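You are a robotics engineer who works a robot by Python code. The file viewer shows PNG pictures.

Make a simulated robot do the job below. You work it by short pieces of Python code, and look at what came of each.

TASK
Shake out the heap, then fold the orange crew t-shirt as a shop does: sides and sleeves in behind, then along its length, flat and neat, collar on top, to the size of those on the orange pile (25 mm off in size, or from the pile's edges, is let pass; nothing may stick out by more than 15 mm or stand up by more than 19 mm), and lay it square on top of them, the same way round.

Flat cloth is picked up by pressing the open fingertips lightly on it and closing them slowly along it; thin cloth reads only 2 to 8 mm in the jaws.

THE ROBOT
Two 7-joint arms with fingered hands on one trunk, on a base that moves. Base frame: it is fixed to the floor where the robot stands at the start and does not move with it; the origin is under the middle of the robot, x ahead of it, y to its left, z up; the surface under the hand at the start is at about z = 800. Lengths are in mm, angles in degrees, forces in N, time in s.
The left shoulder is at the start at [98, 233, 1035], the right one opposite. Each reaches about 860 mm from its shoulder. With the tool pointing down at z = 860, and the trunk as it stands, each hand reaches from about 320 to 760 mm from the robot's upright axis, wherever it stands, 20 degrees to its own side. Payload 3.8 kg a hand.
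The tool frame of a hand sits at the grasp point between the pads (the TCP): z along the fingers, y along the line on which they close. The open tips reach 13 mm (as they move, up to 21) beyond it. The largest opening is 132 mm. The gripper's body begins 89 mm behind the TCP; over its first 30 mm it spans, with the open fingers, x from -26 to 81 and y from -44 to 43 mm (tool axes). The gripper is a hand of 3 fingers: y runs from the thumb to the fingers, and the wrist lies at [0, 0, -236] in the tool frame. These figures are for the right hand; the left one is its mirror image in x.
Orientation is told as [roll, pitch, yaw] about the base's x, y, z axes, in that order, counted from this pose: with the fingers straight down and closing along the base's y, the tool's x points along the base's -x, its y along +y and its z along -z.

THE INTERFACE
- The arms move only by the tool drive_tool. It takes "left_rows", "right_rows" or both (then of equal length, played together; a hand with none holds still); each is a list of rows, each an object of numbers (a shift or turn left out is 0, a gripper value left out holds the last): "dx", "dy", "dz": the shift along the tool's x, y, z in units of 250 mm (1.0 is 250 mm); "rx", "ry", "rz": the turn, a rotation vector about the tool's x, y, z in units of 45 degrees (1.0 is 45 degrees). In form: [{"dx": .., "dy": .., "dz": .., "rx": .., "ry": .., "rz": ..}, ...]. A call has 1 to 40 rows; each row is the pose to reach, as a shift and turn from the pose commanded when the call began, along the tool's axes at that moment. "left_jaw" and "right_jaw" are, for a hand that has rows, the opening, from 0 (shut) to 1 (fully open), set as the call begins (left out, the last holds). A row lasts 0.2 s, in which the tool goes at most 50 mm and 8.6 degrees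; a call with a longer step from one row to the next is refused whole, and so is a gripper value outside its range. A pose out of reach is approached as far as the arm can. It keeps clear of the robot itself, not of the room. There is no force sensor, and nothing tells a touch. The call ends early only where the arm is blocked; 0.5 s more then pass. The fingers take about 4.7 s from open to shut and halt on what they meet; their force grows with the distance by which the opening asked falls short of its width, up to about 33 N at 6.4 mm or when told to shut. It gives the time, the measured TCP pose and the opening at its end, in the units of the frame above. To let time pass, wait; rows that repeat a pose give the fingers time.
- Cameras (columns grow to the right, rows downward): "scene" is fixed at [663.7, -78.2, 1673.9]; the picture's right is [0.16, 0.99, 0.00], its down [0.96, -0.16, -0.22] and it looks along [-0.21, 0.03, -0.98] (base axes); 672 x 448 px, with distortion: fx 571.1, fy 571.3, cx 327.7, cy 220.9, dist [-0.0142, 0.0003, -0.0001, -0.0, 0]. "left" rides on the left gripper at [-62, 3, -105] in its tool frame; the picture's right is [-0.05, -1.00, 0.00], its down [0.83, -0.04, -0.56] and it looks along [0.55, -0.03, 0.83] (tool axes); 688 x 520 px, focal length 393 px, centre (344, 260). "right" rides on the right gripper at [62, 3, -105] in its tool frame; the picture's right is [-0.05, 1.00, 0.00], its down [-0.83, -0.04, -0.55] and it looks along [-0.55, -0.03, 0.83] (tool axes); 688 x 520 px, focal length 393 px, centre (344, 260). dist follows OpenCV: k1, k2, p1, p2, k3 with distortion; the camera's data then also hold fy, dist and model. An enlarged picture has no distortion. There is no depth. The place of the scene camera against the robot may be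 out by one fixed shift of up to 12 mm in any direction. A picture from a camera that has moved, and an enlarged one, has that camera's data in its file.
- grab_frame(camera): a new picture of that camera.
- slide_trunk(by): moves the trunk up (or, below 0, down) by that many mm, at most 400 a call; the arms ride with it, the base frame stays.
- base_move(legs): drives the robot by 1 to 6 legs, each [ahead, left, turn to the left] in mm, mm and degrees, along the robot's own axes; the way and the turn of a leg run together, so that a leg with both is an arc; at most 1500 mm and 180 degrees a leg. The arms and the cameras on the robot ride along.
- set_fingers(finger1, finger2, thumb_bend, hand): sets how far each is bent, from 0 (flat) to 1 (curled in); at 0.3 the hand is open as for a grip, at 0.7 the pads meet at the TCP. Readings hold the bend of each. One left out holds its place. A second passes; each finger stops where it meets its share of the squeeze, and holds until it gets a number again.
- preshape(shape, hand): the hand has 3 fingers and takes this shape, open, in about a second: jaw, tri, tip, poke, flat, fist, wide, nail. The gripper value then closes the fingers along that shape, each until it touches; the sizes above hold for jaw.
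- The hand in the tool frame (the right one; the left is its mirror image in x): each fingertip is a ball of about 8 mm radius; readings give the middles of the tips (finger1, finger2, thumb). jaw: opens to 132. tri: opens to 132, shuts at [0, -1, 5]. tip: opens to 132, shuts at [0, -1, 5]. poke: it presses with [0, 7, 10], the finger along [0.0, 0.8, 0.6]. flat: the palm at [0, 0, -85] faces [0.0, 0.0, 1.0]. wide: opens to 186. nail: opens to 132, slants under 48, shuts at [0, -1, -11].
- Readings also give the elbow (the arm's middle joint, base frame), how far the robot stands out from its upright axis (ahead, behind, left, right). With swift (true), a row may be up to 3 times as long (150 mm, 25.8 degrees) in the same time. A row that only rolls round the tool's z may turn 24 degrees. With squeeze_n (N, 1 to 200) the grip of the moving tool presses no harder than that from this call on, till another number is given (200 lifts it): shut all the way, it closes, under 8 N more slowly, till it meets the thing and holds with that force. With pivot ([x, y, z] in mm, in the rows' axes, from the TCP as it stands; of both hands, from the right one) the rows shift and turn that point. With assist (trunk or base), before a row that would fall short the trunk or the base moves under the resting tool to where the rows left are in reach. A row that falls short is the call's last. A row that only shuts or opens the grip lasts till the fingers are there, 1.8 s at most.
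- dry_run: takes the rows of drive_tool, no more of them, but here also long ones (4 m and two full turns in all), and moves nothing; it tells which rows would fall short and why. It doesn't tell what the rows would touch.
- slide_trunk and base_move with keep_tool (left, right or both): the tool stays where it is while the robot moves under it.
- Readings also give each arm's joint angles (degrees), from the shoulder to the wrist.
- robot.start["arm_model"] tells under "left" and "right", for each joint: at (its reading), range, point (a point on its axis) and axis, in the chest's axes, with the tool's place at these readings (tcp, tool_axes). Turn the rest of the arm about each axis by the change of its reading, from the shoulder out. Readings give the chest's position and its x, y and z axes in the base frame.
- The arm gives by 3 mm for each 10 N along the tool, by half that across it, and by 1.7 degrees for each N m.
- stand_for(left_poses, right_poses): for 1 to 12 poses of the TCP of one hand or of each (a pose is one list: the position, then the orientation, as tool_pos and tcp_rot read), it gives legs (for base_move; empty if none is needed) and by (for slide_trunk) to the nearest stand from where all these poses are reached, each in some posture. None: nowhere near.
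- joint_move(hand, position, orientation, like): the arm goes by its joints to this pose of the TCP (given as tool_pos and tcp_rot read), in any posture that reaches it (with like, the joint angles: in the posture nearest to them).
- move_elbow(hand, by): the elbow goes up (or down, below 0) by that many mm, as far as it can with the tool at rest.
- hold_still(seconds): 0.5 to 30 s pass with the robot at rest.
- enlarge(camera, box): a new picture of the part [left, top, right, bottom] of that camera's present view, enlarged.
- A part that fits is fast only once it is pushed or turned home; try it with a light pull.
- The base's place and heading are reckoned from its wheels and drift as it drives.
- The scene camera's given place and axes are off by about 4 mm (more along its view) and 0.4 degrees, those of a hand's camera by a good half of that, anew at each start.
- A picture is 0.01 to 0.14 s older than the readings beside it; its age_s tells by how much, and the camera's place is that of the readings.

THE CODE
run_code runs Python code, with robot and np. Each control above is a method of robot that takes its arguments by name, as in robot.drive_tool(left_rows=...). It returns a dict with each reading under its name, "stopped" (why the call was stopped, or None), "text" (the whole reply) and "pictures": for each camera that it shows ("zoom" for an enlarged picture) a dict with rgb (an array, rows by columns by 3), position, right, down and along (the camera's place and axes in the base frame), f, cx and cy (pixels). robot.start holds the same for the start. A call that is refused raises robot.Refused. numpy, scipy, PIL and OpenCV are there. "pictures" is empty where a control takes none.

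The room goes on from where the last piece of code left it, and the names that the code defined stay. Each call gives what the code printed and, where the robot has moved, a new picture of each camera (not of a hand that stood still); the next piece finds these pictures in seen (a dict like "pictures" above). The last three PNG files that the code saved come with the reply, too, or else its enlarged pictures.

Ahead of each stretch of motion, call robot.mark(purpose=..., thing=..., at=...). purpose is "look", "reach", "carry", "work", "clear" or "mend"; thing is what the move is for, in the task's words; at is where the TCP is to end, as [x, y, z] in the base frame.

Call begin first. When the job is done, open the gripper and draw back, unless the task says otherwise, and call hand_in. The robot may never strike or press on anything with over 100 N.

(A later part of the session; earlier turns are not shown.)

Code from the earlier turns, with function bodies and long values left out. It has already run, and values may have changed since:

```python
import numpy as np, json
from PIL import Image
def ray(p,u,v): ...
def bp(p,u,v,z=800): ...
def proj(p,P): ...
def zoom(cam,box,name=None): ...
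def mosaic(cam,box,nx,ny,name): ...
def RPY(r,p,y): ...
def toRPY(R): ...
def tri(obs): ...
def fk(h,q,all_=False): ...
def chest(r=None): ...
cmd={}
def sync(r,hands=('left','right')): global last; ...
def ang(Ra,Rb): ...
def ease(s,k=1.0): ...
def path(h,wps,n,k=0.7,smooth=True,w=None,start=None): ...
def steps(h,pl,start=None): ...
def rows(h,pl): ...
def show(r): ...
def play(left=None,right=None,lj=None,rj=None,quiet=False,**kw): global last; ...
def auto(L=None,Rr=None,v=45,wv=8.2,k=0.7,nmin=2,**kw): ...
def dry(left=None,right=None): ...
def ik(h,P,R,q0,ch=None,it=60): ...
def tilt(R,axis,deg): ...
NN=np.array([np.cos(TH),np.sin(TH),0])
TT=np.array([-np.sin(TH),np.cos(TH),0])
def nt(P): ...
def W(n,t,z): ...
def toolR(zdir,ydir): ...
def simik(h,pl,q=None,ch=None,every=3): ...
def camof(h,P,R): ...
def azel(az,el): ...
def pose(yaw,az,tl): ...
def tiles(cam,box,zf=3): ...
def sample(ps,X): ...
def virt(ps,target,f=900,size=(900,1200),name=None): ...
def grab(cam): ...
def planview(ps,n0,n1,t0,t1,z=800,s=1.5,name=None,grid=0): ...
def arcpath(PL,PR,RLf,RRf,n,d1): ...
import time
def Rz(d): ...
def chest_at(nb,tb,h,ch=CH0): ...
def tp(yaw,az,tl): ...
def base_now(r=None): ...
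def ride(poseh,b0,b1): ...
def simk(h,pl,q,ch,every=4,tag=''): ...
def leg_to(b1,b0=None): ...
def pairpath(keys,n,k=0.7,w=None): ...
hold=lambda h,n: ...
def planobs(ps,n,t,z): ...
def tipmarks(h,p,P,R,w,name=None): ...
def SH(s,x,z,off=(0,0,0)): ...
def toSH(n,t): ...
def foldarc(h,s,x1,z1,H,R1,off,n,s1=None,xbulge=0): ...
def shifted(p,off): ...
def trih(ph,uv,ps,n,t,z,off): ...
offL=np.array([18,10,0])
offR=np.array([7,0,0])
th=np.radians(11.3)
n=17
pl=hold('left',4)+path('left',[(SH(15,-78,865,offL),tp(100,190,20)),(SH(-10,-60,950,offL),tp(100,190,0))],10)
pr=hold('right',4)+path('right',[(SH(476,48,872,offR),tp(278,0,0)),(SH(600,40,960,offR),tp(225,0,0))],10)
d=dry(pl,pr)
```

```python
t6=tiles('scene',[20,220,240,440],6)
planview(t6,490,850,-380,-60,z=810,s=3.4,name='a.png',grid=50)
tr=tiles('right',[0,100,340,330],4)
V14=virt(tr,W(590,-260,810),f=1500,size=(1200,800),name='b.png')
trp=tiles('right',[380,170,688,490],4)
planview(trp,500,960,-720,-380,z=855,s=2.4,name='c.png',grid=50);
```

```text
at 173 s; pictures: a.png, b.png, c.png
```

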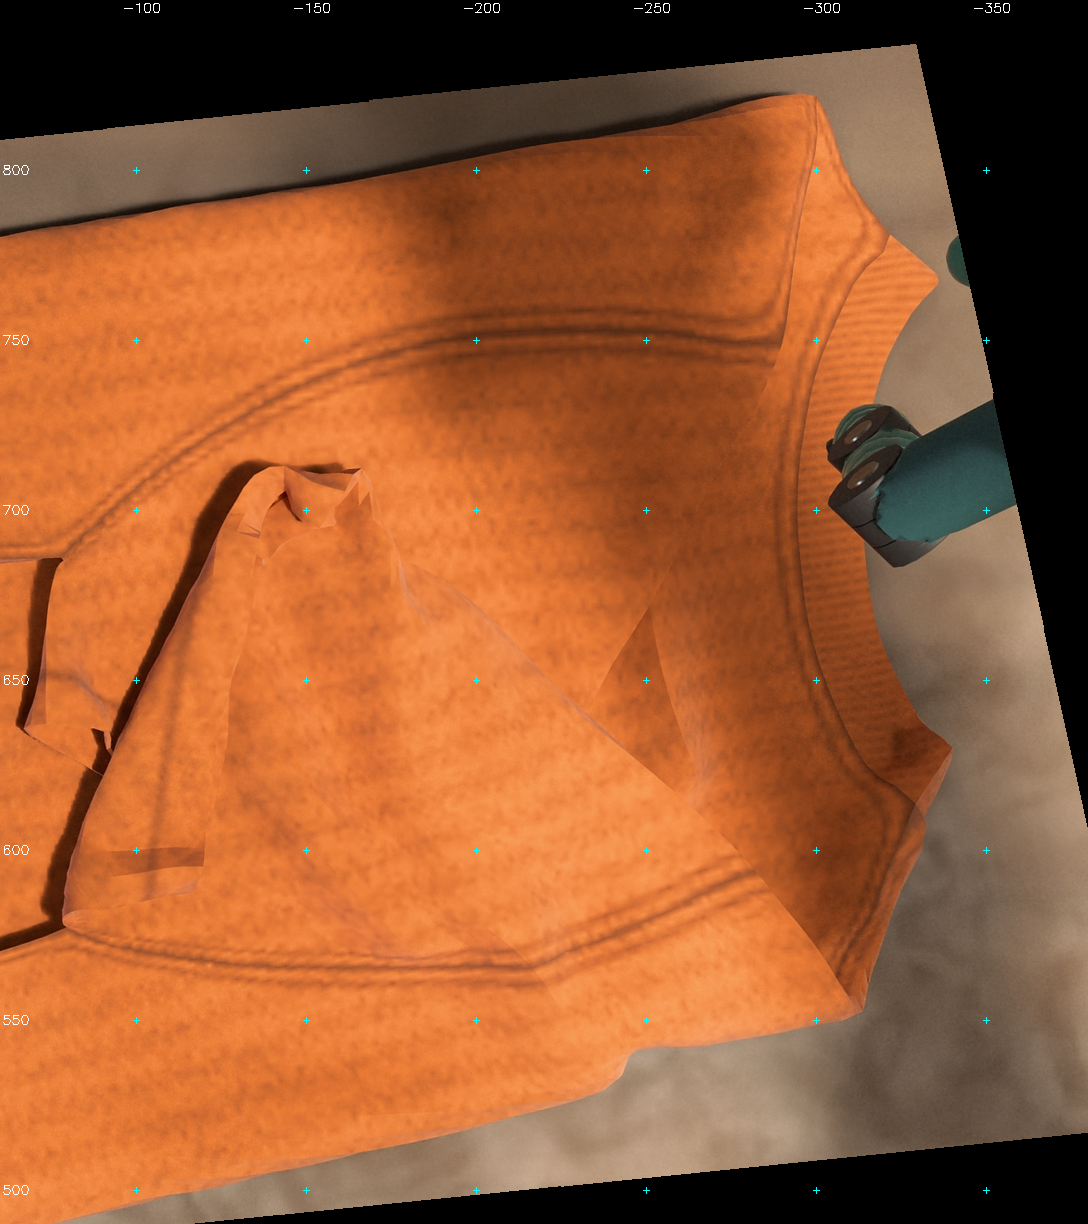

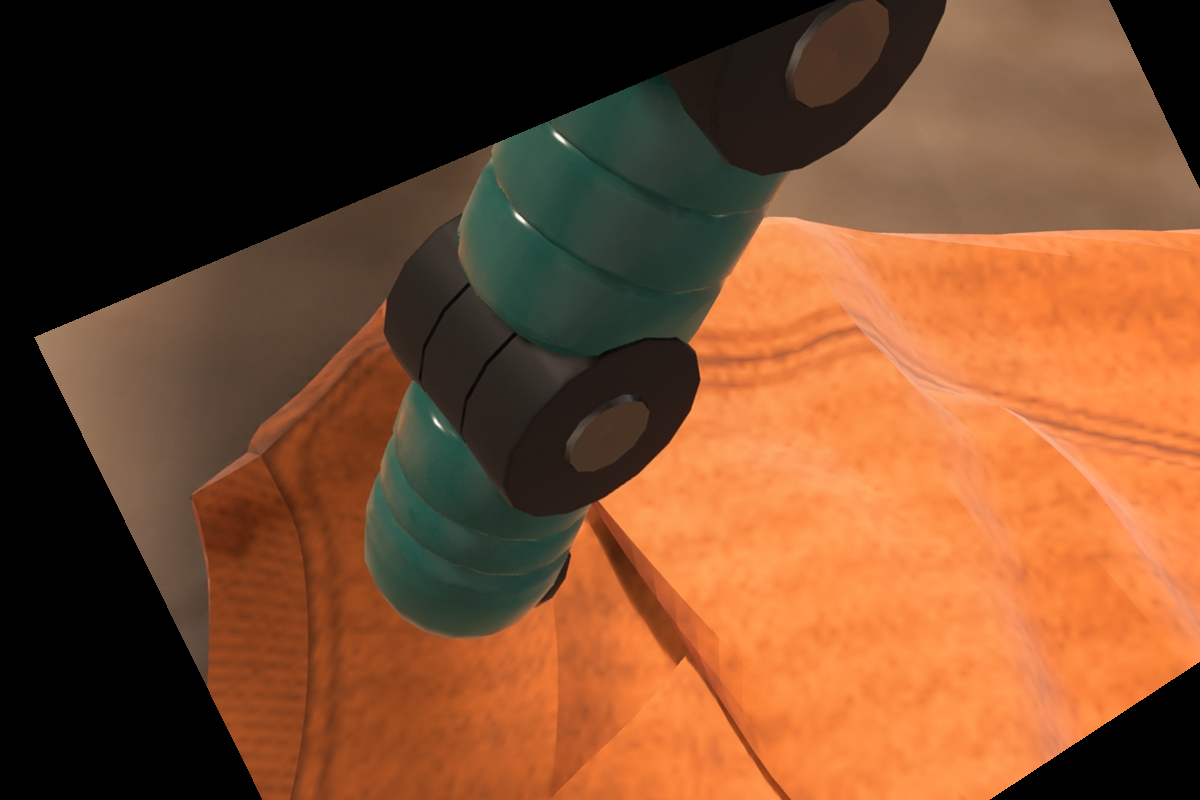

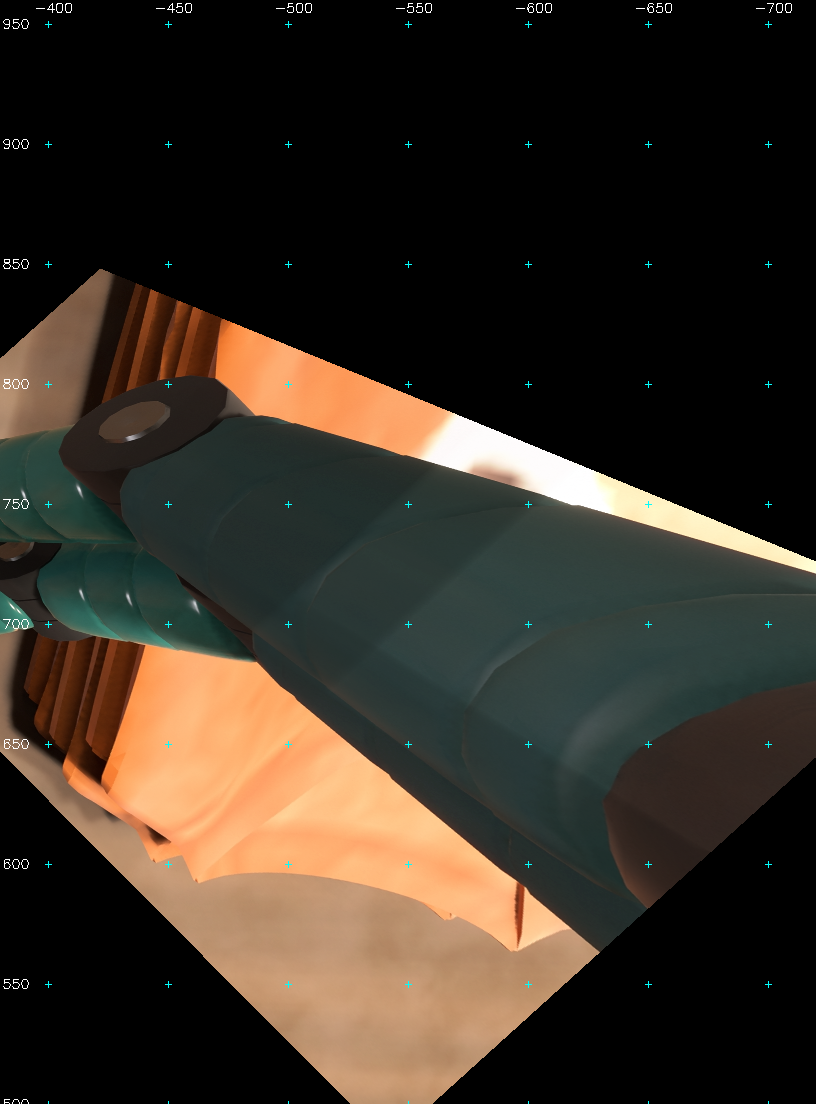

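```python
PLp=SH(55,-115,813.5,offL);PRp=W(563+offR[0],-288+offR[1],814.5)
RLp=tp(150,0,0);RRp=tp(191,0,0)
pl,pr=auto([(PLp+[0,0,35],RLp),(PLp,RLp)],[(PRp+[0,0,45],RRp),(PRp,RRp)],v=30,wv=8,w=[2,1.2])
a_=np.sin(th)*NN-np.cos(th)*TT
pr2=path('right',[(PRp+36*a_,RRp)],6,start=pr[-1],k=0.3)
d=dry(pl+[pl[-1]]*6,pr+pr2)
if 'every row' in d['text']:
    robot.mark(purpose='work',thing='orange crew t-shirt: smooth the near shoulder',at=pr2[-1][0].tolist())
    r=play(pl,pr,lj=14,rj=10)
    zoom('scene',[20,190,200,310],'b.png')
    r=play(None,pr2)
    ts=tiles('scene',[0,100,540,448],3)
    pv=planview(ts,350,870,-380,400,z=806,s=1.7,name='a.png',grid=50)
```

```text
every row is in reach
left fingertips at the last pose, as now bent (base frame): [[507.0, 104.0, 809.0], [524.0, 87.0, 809.0], [552.0, 131.0, 810.0]]
right fingertips at the last pose, as now bent (base frame): [[483.0, -488.0, 809.0], [459.0, -486.0, 809.0], [475.0, -436.0, 810.0]]
t 176.4 stopped None
  left [533.1, 112.4, 816.3] [0.0, 0.2, 134.9] w 13.9 q [115.8, 74.0, -77.2, 117.7, 97.2, -85.2, -60.3]
  right [474.6, -425.7, 816.0] [0.0, 0.0, 176.0] w 10.3 q [101.6, 100.3, -70.2, 115.8, -80.2, 82.5, -50.5]
t 178.1 stopped None
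  left [533.1, 112.5, 816.3] [0.0, 0.3, 134.9] w 16.3 q [115.8, 74.0, -77.2, 117.7, 97.3, -85.1, -60.3]
  right [473.2, -461.0, 816.1] [-0.1, 0.1, 176.1] w 10.8 q [99.5, 103.5, -70.1, 112.3, -79.1, 81.4, -57.5]
at 178 s; pictures: scene, right, left, b.png, a.png
```

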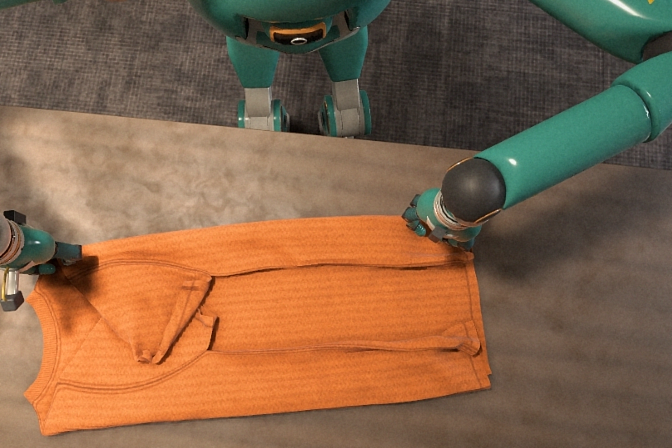

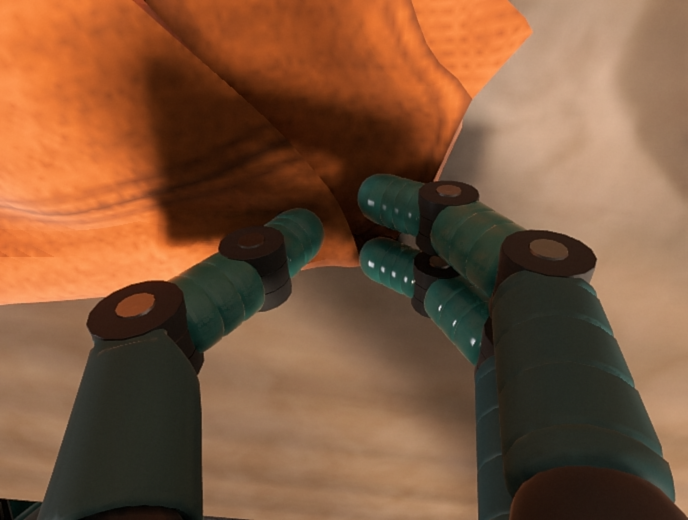

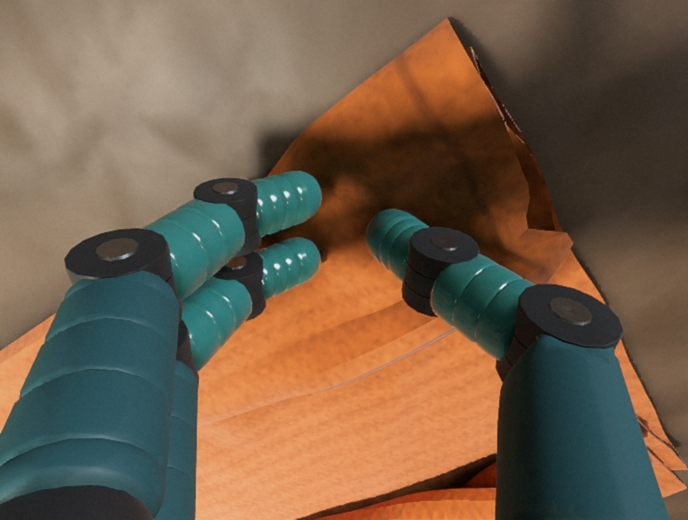

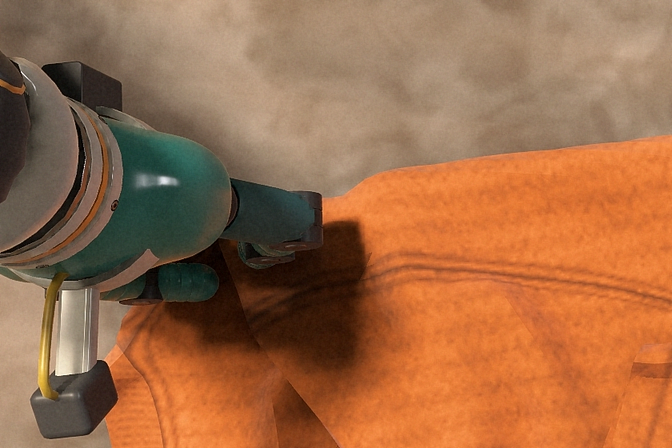

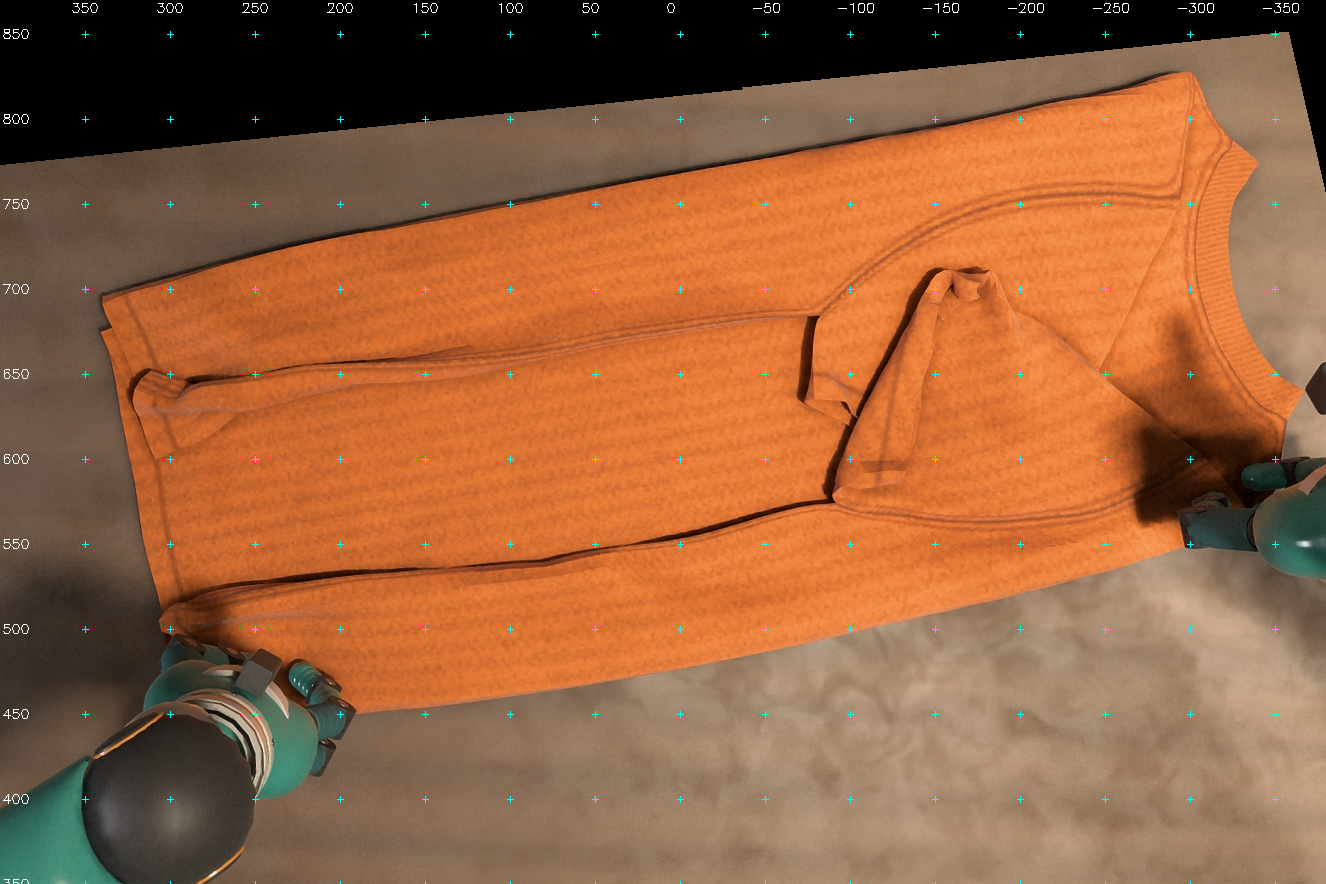

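```python
robot.mark(purpose='clear',thing='orange crew t-shirt',at=W(705,-175,895).tolist())
pl=path('left',[(cmd['left'][0]+[0,0,50],RLp),(W(600,330,930),tp(185,0,0))],9,w=[1,2.5])
pr=path('right',[(cmd['right'][0]+[0,0,50],RRp),(W(705,-175,895),tp(191,0,0))],9,w=[1,2.5])
print(steps('left',pl),steps('right',pr));d=dry(pl,pr)
if 'every row' in d['text']:
    r=play(pl,pr,lj=30,rj=16)
    za=zoom('right',[230,20,460,200],'b.png')
    t6=tiles('scene',[10,220,240,440],6)
    planview(t6,490,850,-400,-60,z=810,s=3.4,name='a.png',grid=50)
```

```text
(np.float64(35.539721214853756), np.float64(7.326474622770932)) (np.float64(47.66285208607217), np.float64(0.0))
every row is in reach
left fingertips at the last pose, as now bent (base frame): [[650.0, 150.0, 925.0], [674.0, 146.0, 925.0], [668.0, 179.0, 927.0]]
right fingertips at the last pose, as now bent (base frame): [[646.0, -366.0, 890.0], [622.0, -364.0, 890.0], [636.0, -337.0, 891.0]]
t 180.4 stopped None
  left [664.2, 163.7, 930.3] [0.2, 0.0, 169.9] w 29.9 q [127.4, 68.5, -77.7, 80.3, 103.5, -98.9, -53.8]
  right [634.8, -351.8, 895.0] [0.1, 0.0, 176.0] w 16.3 q [118.6, 68.6, -70.6, 77.2, -82.8, 99.1, -54.4]
at 180 s; pictures: scene, right, left, b.png, a.png
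```

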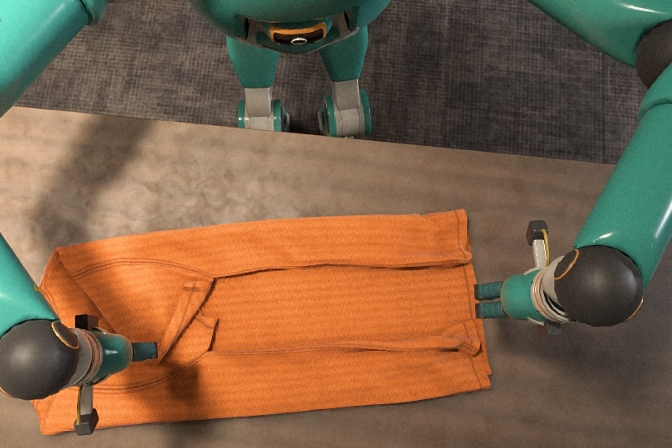

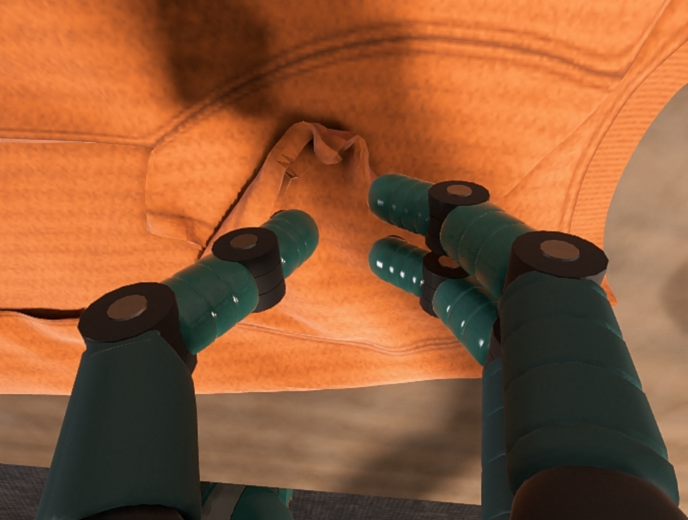

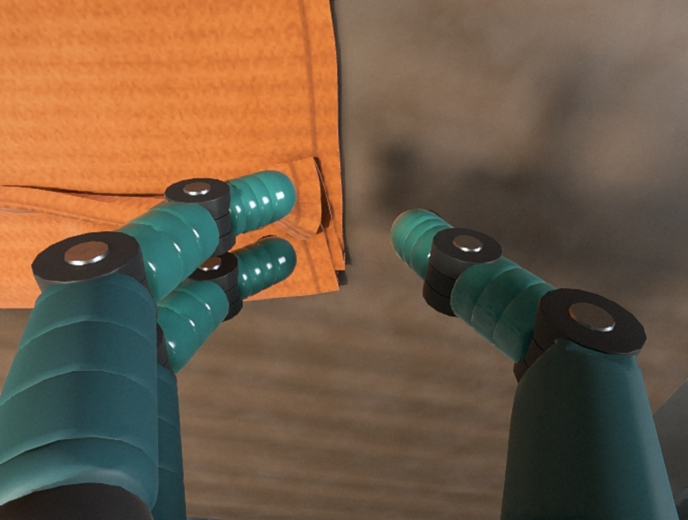

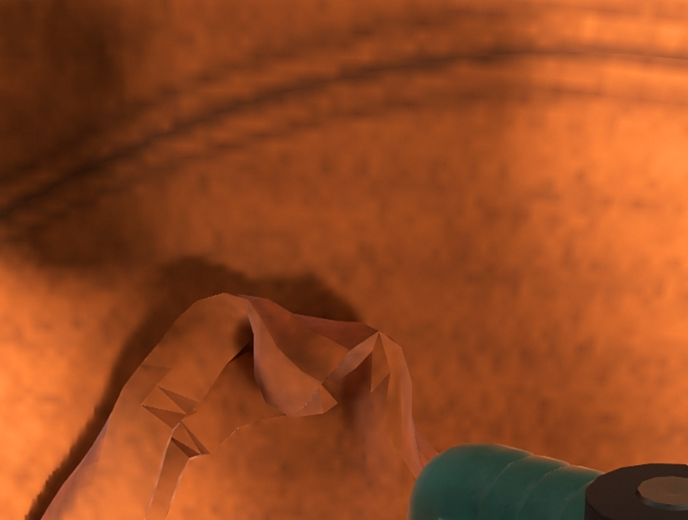

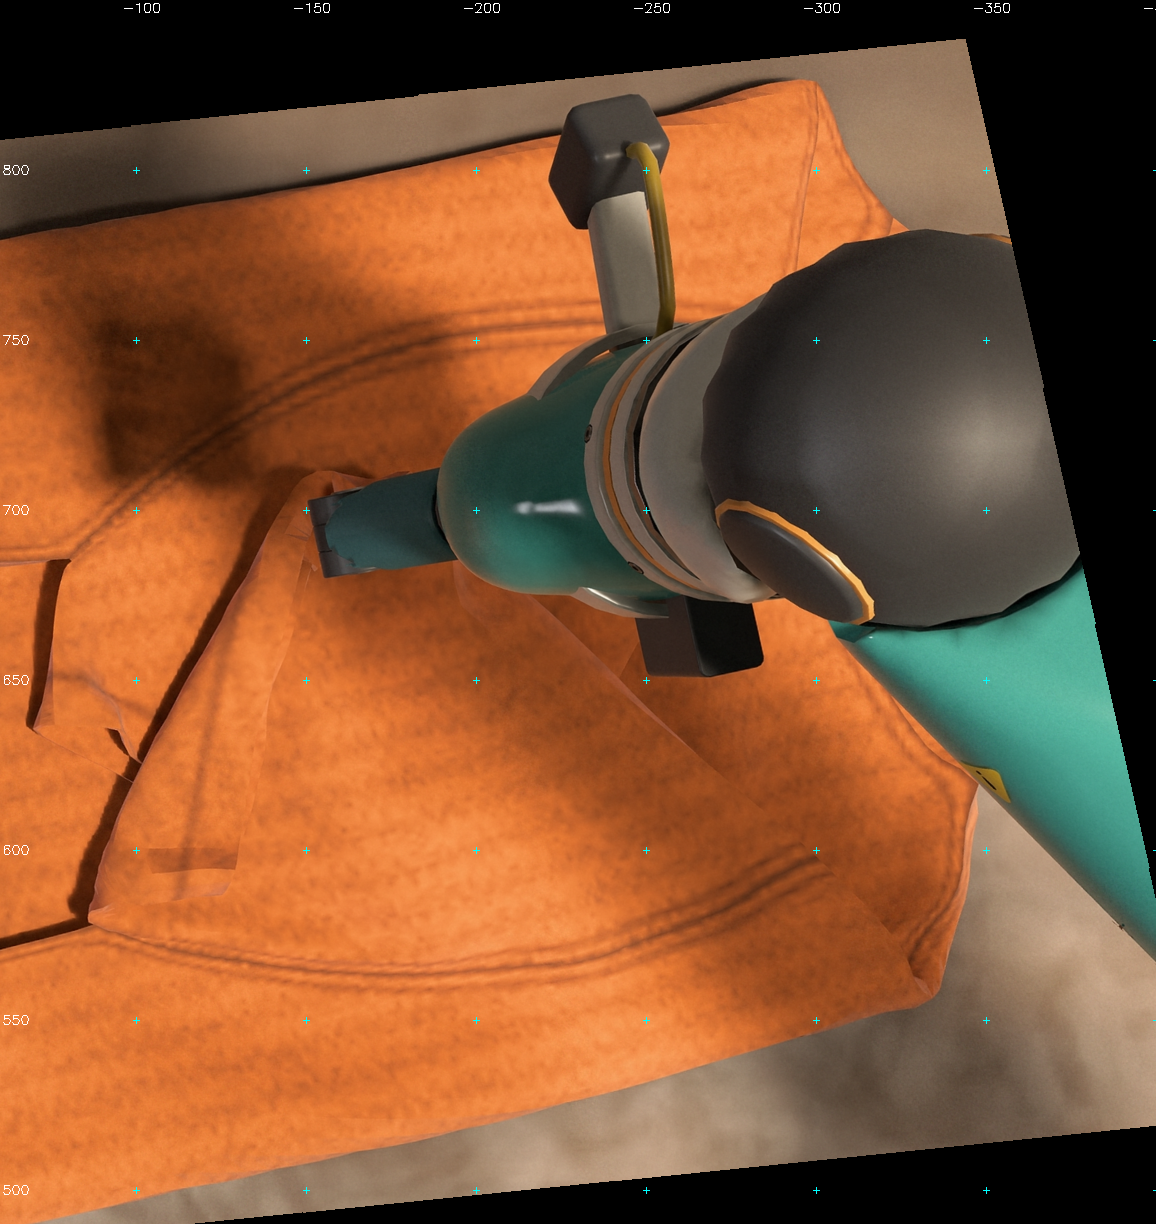

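```python
Rg=grab('right')
print('ref armpit',nt(bp(Rg,150,148,806)),'shoulder seam',nt(bp(Rg,628,78,806)))
off=nt(bp(Rg,150,148,806))-np.array([686,-81,806]);print(off)
print(trih(za,(222,294),ts,712,-156,806,off),trih(za,(325,412),ts,694,-174,806,off),trih(za,(380,334),ts,710,-182,806,off))
```

```text
ref armpit [690.6 -79.1 806. ] shoulder seam [ 754.1 -298.1  806. ]
[4.6 1.9 0. ]
(array([ 715.8, -153.3,  810.6]), 0.7) (array([ 697.9, -172.2,  808.6]), 1.1) (array([ 713.6, -179.2,  812. ]), 1.2)
at 180 s; pictures: none, as the robot has not moved
```

```python
bH=(115,270,-25)
robot.mark(purpose='reach',thing='orange crew t-shirt (hem corners)',at=SH(18,-112,813,offR).tolist())
r=robot.base_move(legs=[leg_to(bH)]);print(r['stopped']);sync(r);print(base_now(),nt(cmd['left'][0]),nt(cmd['right'][0]))
GL=SH(16,100,812,offL);GR=SH(14,-112,813,offR);RG=tp(191,-79,5)
pl,pr=auto([(GL+[0,0,65],RG)],[(W(480,60,930),tp(175,0,0)),(GR+[0,0,65],RG)],v=45)
d=dry(pl+[(GL,RG)],pr+[(GR,RG)])
if 'every row' in d['text']:
    r=play(pl,pr,lj=46,rj=46)
    za=zoom('right',[200,20,500,250]);zb=zoom('left',[190,20,490,250])
    a=tipmarks('right',za,GR,RG,46);b=tipmarks('left',zb,GL,RG,46)
    Image.fromarray(np.hstack([b,a])).save('a.png')
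```

```text
None
(np.float64(121.35952168505186), np.float64(274.2863585677848), np.float64(-25.43)) [759.2 239.9 929.8] [ 551.8 -232.6  894.7]
every row is in reach
left fingertips at the last pose, as now bent (base frame): [[737.0, 115.0, 809.0], [761.0, 113.0, 809.0], [752.0, 161.0, 806.0]]
right fingertips at the last pose, as now bent (base frame): [[537.0, 130.0, 810.0], [513.0, 131.0, 810.0], [527.0, 163.0, 808.0]]
t 187.3 stopped None
  left [751.3, 138.2, 877.2] [5.0, 0.0, 175.9] w 45.5 q [118.8, 92.2, -76.8, 111.9, 105.0, -85.5, -6.5]
  right [526.0, 147.8, 877.9] [4.9, -0.1, 175.8] w 46.0 q [137.0, 13.8, -72.6, 96.4, -77.8, 94.8, -13.6]
at 187 s; pictures: scene, right, left, a.png
```

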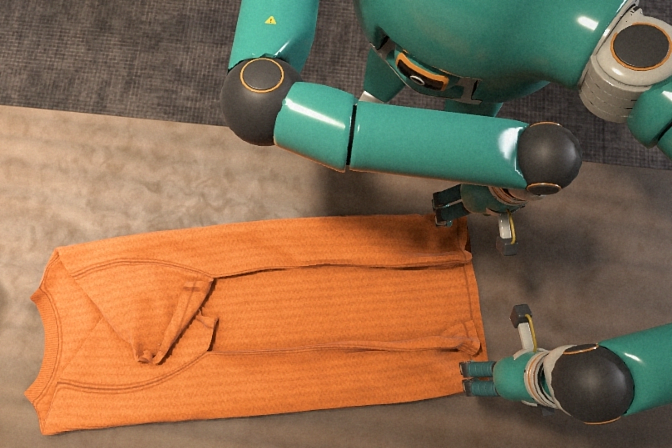

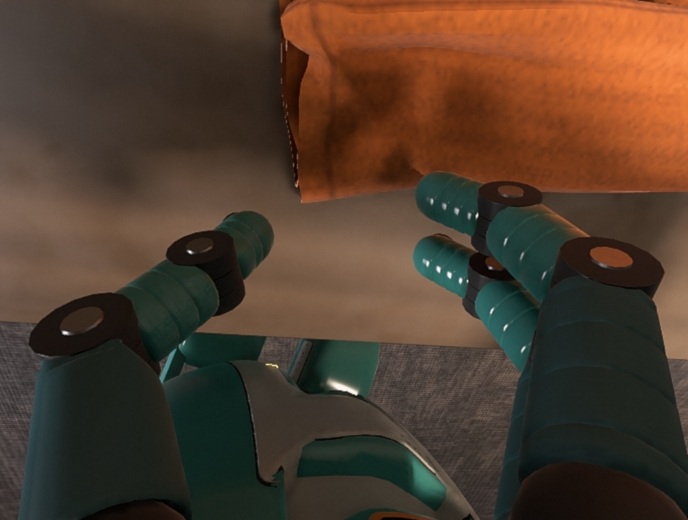

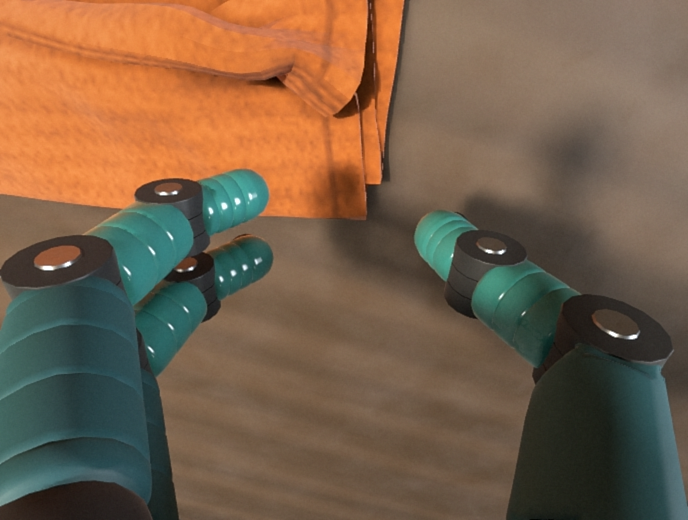

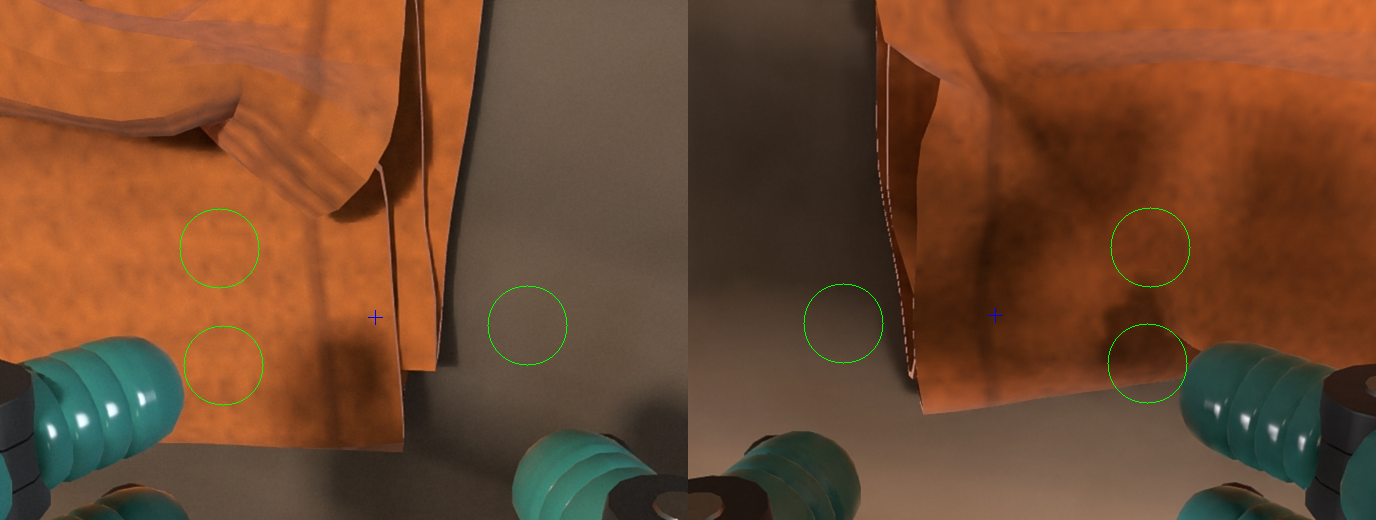

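```python
ts=tiles('scene',[0,180,540,448],3)
cl_=nt(bp(zb,403,450,803));cr_=nt(bp(za,237,412,803));print(cl_,cr_,'scene: (696,340) (432,292)')
offL=np.r_[(cl_-[696,340,803])[:2],0];offR=np.r_[(cr_-[432,292,803])[:2],0];print(offL,offR)
l_=np.cos(th)*NN+np.sin(th)*TT
GL=GL+5*a_+1*l_;GR=GR+1*a_+6*l_
pl=path('left',[(GL+[0,0,25],RG),(GL,RG)],7);pr=path('right',[(GR+[0,0,25],RG),(GR,RG)],7)
r=play(pl,pr)
r=play(hold('left',8),hold('right',8),lj=0,rj=0);print(r['left_fingertips'],r['right_fingertips'])
a=zoom('right',[200,100,500,330])['rgb'];b=zoom('left',[190,100,490,330])['rgb'];Image.fromarray(np.hstack([b,a])).save('a.png')
```

```text
[718.4 341.3 803. ] [445.2 290.1 803. ] scene: (696,340) (432,292)
[22.4  1.3  0. ] [13.2 -1.9  0. ]
t 188.9 stopped None
  left [751.6, 132.7, 814.6] [5.0, 0.0, 175.8] w 46.0 q [114.0, 90.3, -81.7, 113.1, 99.7, -76.9, -5.6]
  right [531.4, 146.4, 814.9] [4.7, 0.0, 175.8] w 46.0 q [131.6, 12.0, -78.2, 96.9, -84.0, 90.0, -13.3]
t 191.5 stopped None
  left [751.3, 131.0, 815.5] [5.4, 0.0, 175.8] w 0.0 q [114.0, 90.4, -81.6, 113.1, 99.8, -76.6, -5.7]
  right [532.0, 145.4, 815.3] [4.9, 0.0, 175.8] w 0.0 q [131.7, 11.9, -78.3, 96.8, -84.0, 90.1, -13.4]
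[[-11.0, 7.4, 6.0], [12.2, 6.2, 6.2], [0.5, -9.8, 5.0]] [[12.4, 8.1, 4.8], [-11.5, 7.7, 5.3], [0.3, -9.3, 5.1]]
at 192 s; pictures: scene, right, left, a.png
```

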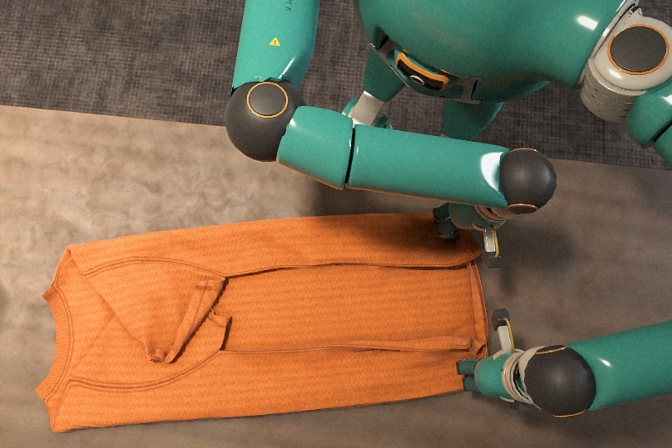

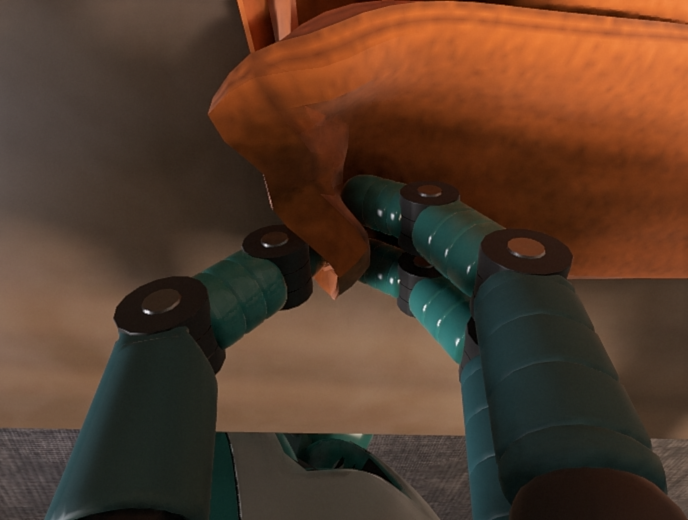

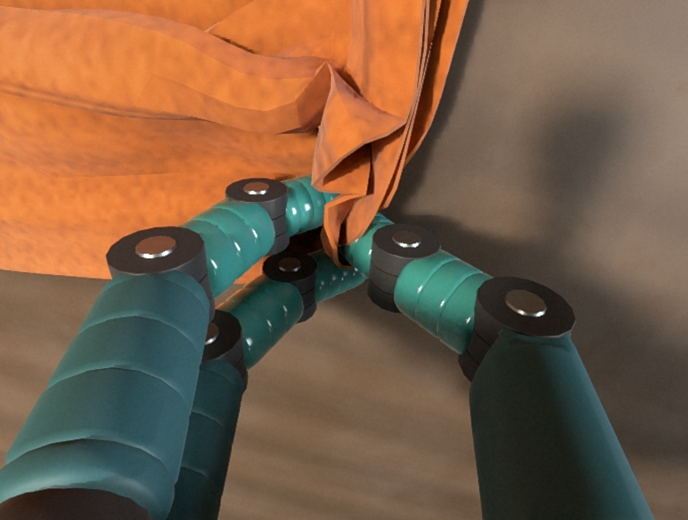

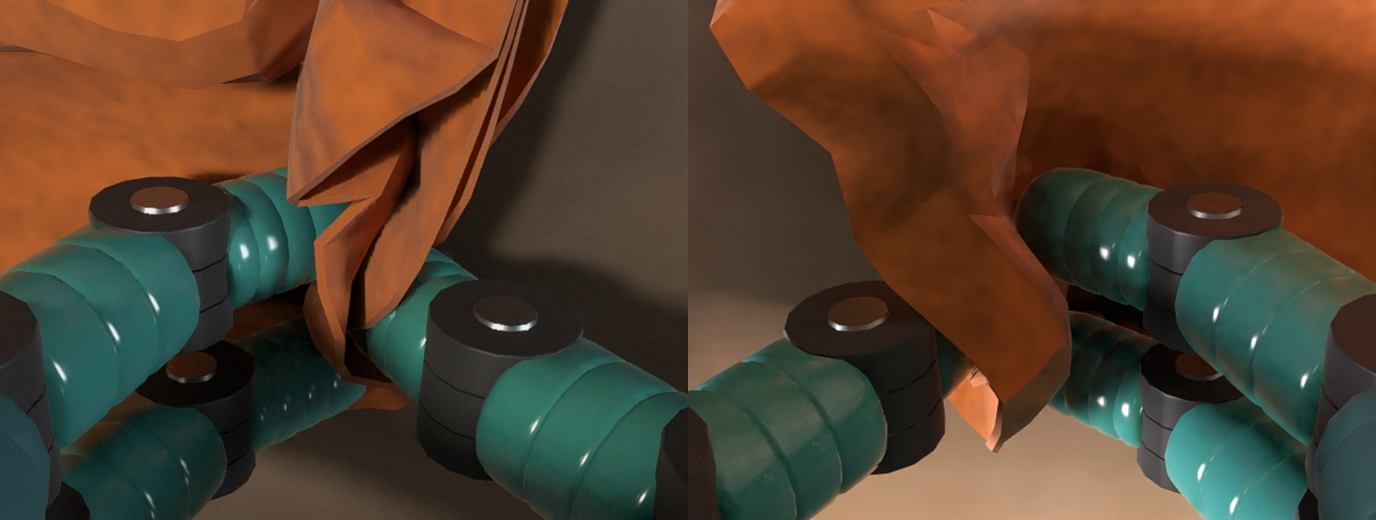

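```python
RU=tp(191,20,12)
pl=path('left',[(GL+25*a_+[0,0,172]+8*l_,RU)],8,k=0.6);pr=path('right',[(GR+25*a_+[0,0,171]+8*l_,RU)],8,k=0.6)
d=dry(pl,pr)
if 'every row' in d['text']:
    robot.mark(purpose='work',thing='orange crew t-shirt: fold the hem up to the shoulders',at=SH(480,100,835,offL).tolist())
    r=play(pl,pr);print(r['left_fingertips'],r['right_fingertips']);time.sleep(0.5)
    ts=tiles('scene',[40,150,540,448],3)
    pv=planview(ts,350,870,-380,400,z=806,s=1.7,name='a.png',grid=50)
```

```text
every row is in reach
left fingertips at the last pose, as now bent (base frame): [[747.0, 101.0, 976.0], [770.0, 108.0, 983.0], [759.0, 113.0, 980.0]]
right fingertips at the last pose, as now bent (base frame): [[550.0, 112.0, 982.0], [527.0, 113.0, 977.0], [539.0, 128.0, 981.0]]
t 194.4 stopped None
  left [757.9, 107.6, 983.8] [-1.9, 12.0, 175.6] w 0.0 q [134.4, 81.4, -76.0, 105.0, 100.8, -104.1, -0.3]
  right [538.5, 119.9, 984.6] [-1.6, 11.7, 176.0] w 0.0 q [142.1, 25.7, -62.8, 101.8, -76.9, 94.4, -16.0]
[[-12.1, 5.8, 6.0], [12.1, -3.2, 2.4], [-0.5, -6.1, 4.1]] [[12.1, 7.1, 4.3], [-11.8, 6.7, 5.5], [-0.2, -8.1, 3.9]]
at 195 s; pictures: scene, right, left, a.png
```

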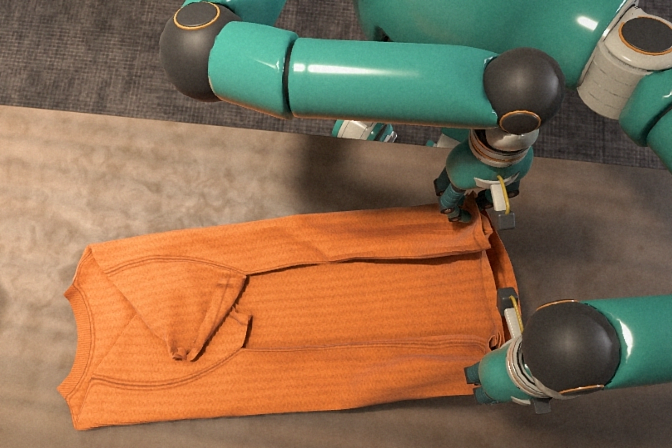

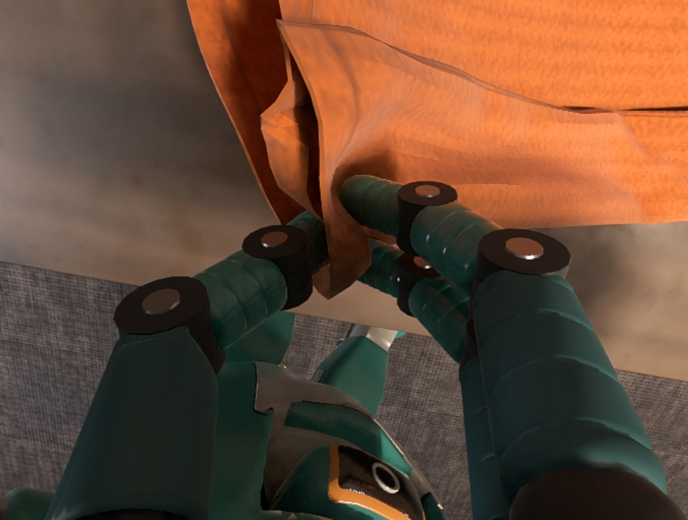

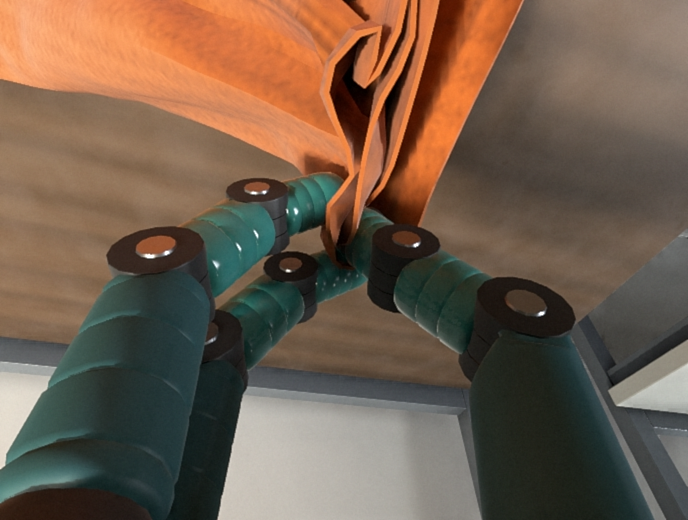

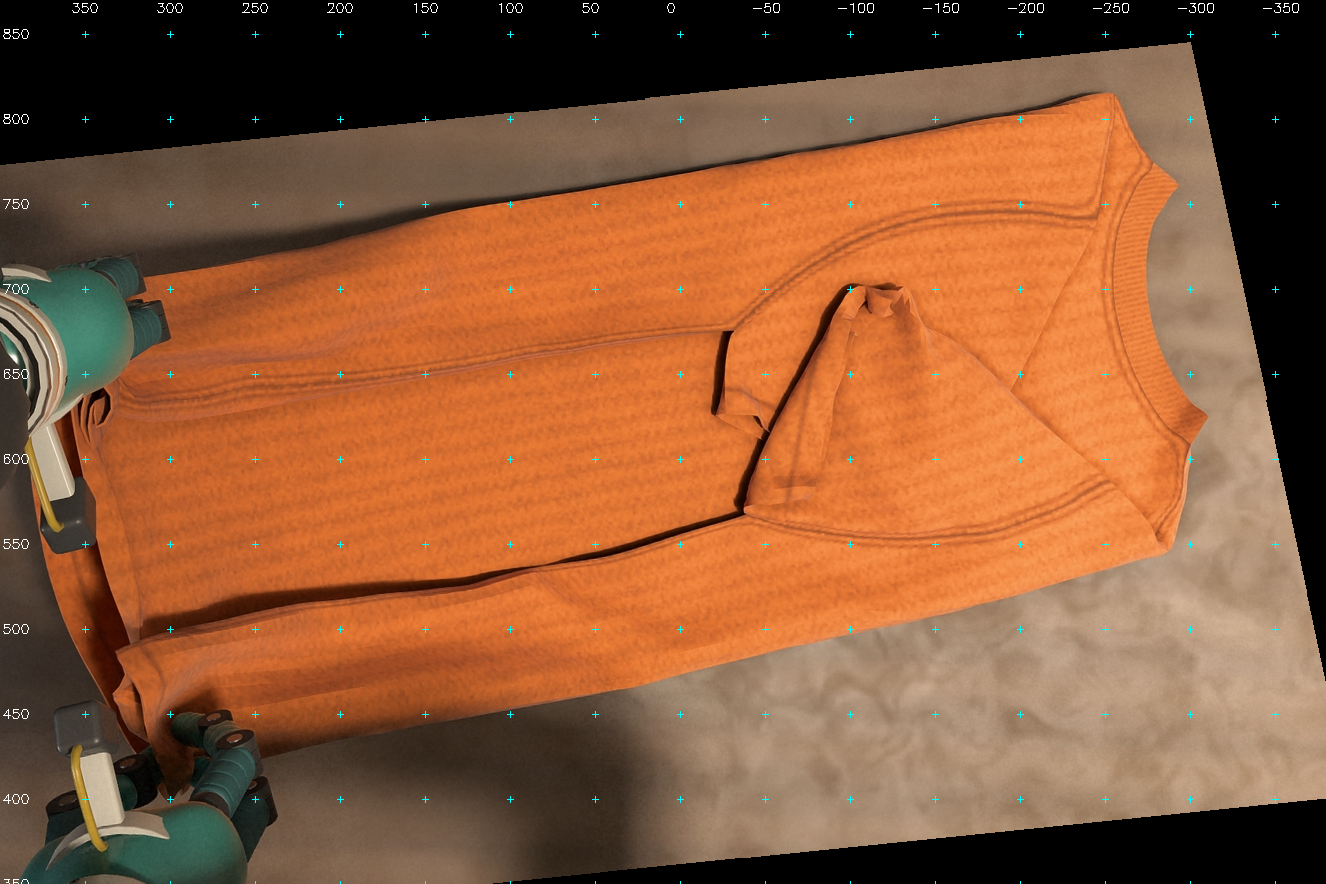

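```python
b=base_now();bE=(b[0]+33,b[1]-380,b[2])
r=robot.base_move(legs=[leg_to(bE)]);print(r['stopped']);show(r);sync(r);print(base_now(),nt(cmd['left'][0]),nt(cmd['right'][0]));print(r['left_fingertips'],r['right_fingertips'])
time.sleep(1)
ts=tiles('scene',[20,120,400,448],3)
pv=planview(ts,350,870,-380,200,z=806,s=2,name='a.png',grid=50)
```

```text
None
t 198.2 stopped None
  left [695.2, -267.2, 984.0] [-1.9, 11.9, 175.9] w 0.0 q [134.4, 81.4, -76.0, 104.9, 100.8, -104.1, -0.3]
  right [475.4, -255.5, 984.4] [-2.0, 11.7, 176.3] w 0.0 q [141.9, 25.8, -62.7, 102.0, -77.0, 94.1, -15.9]
(np.float64(155.10301279631125), np.float64(-107.57293070985519), np.float64(-25.130000000000003)) [740.8 -77.3 984. ] [ 525.5 -123.1  984.4]
[[-12.1, 5.8, 6.0], [12.1, -3.2, 2.4], [-0.3, -4.3, 3.6]] [[12.1, 7.1, 4.3], [-11.8, 6.7, 5.5], [-0.2, -8.1, 3.9]]
at 199 s; pictures: scene, right, left, a.png
```

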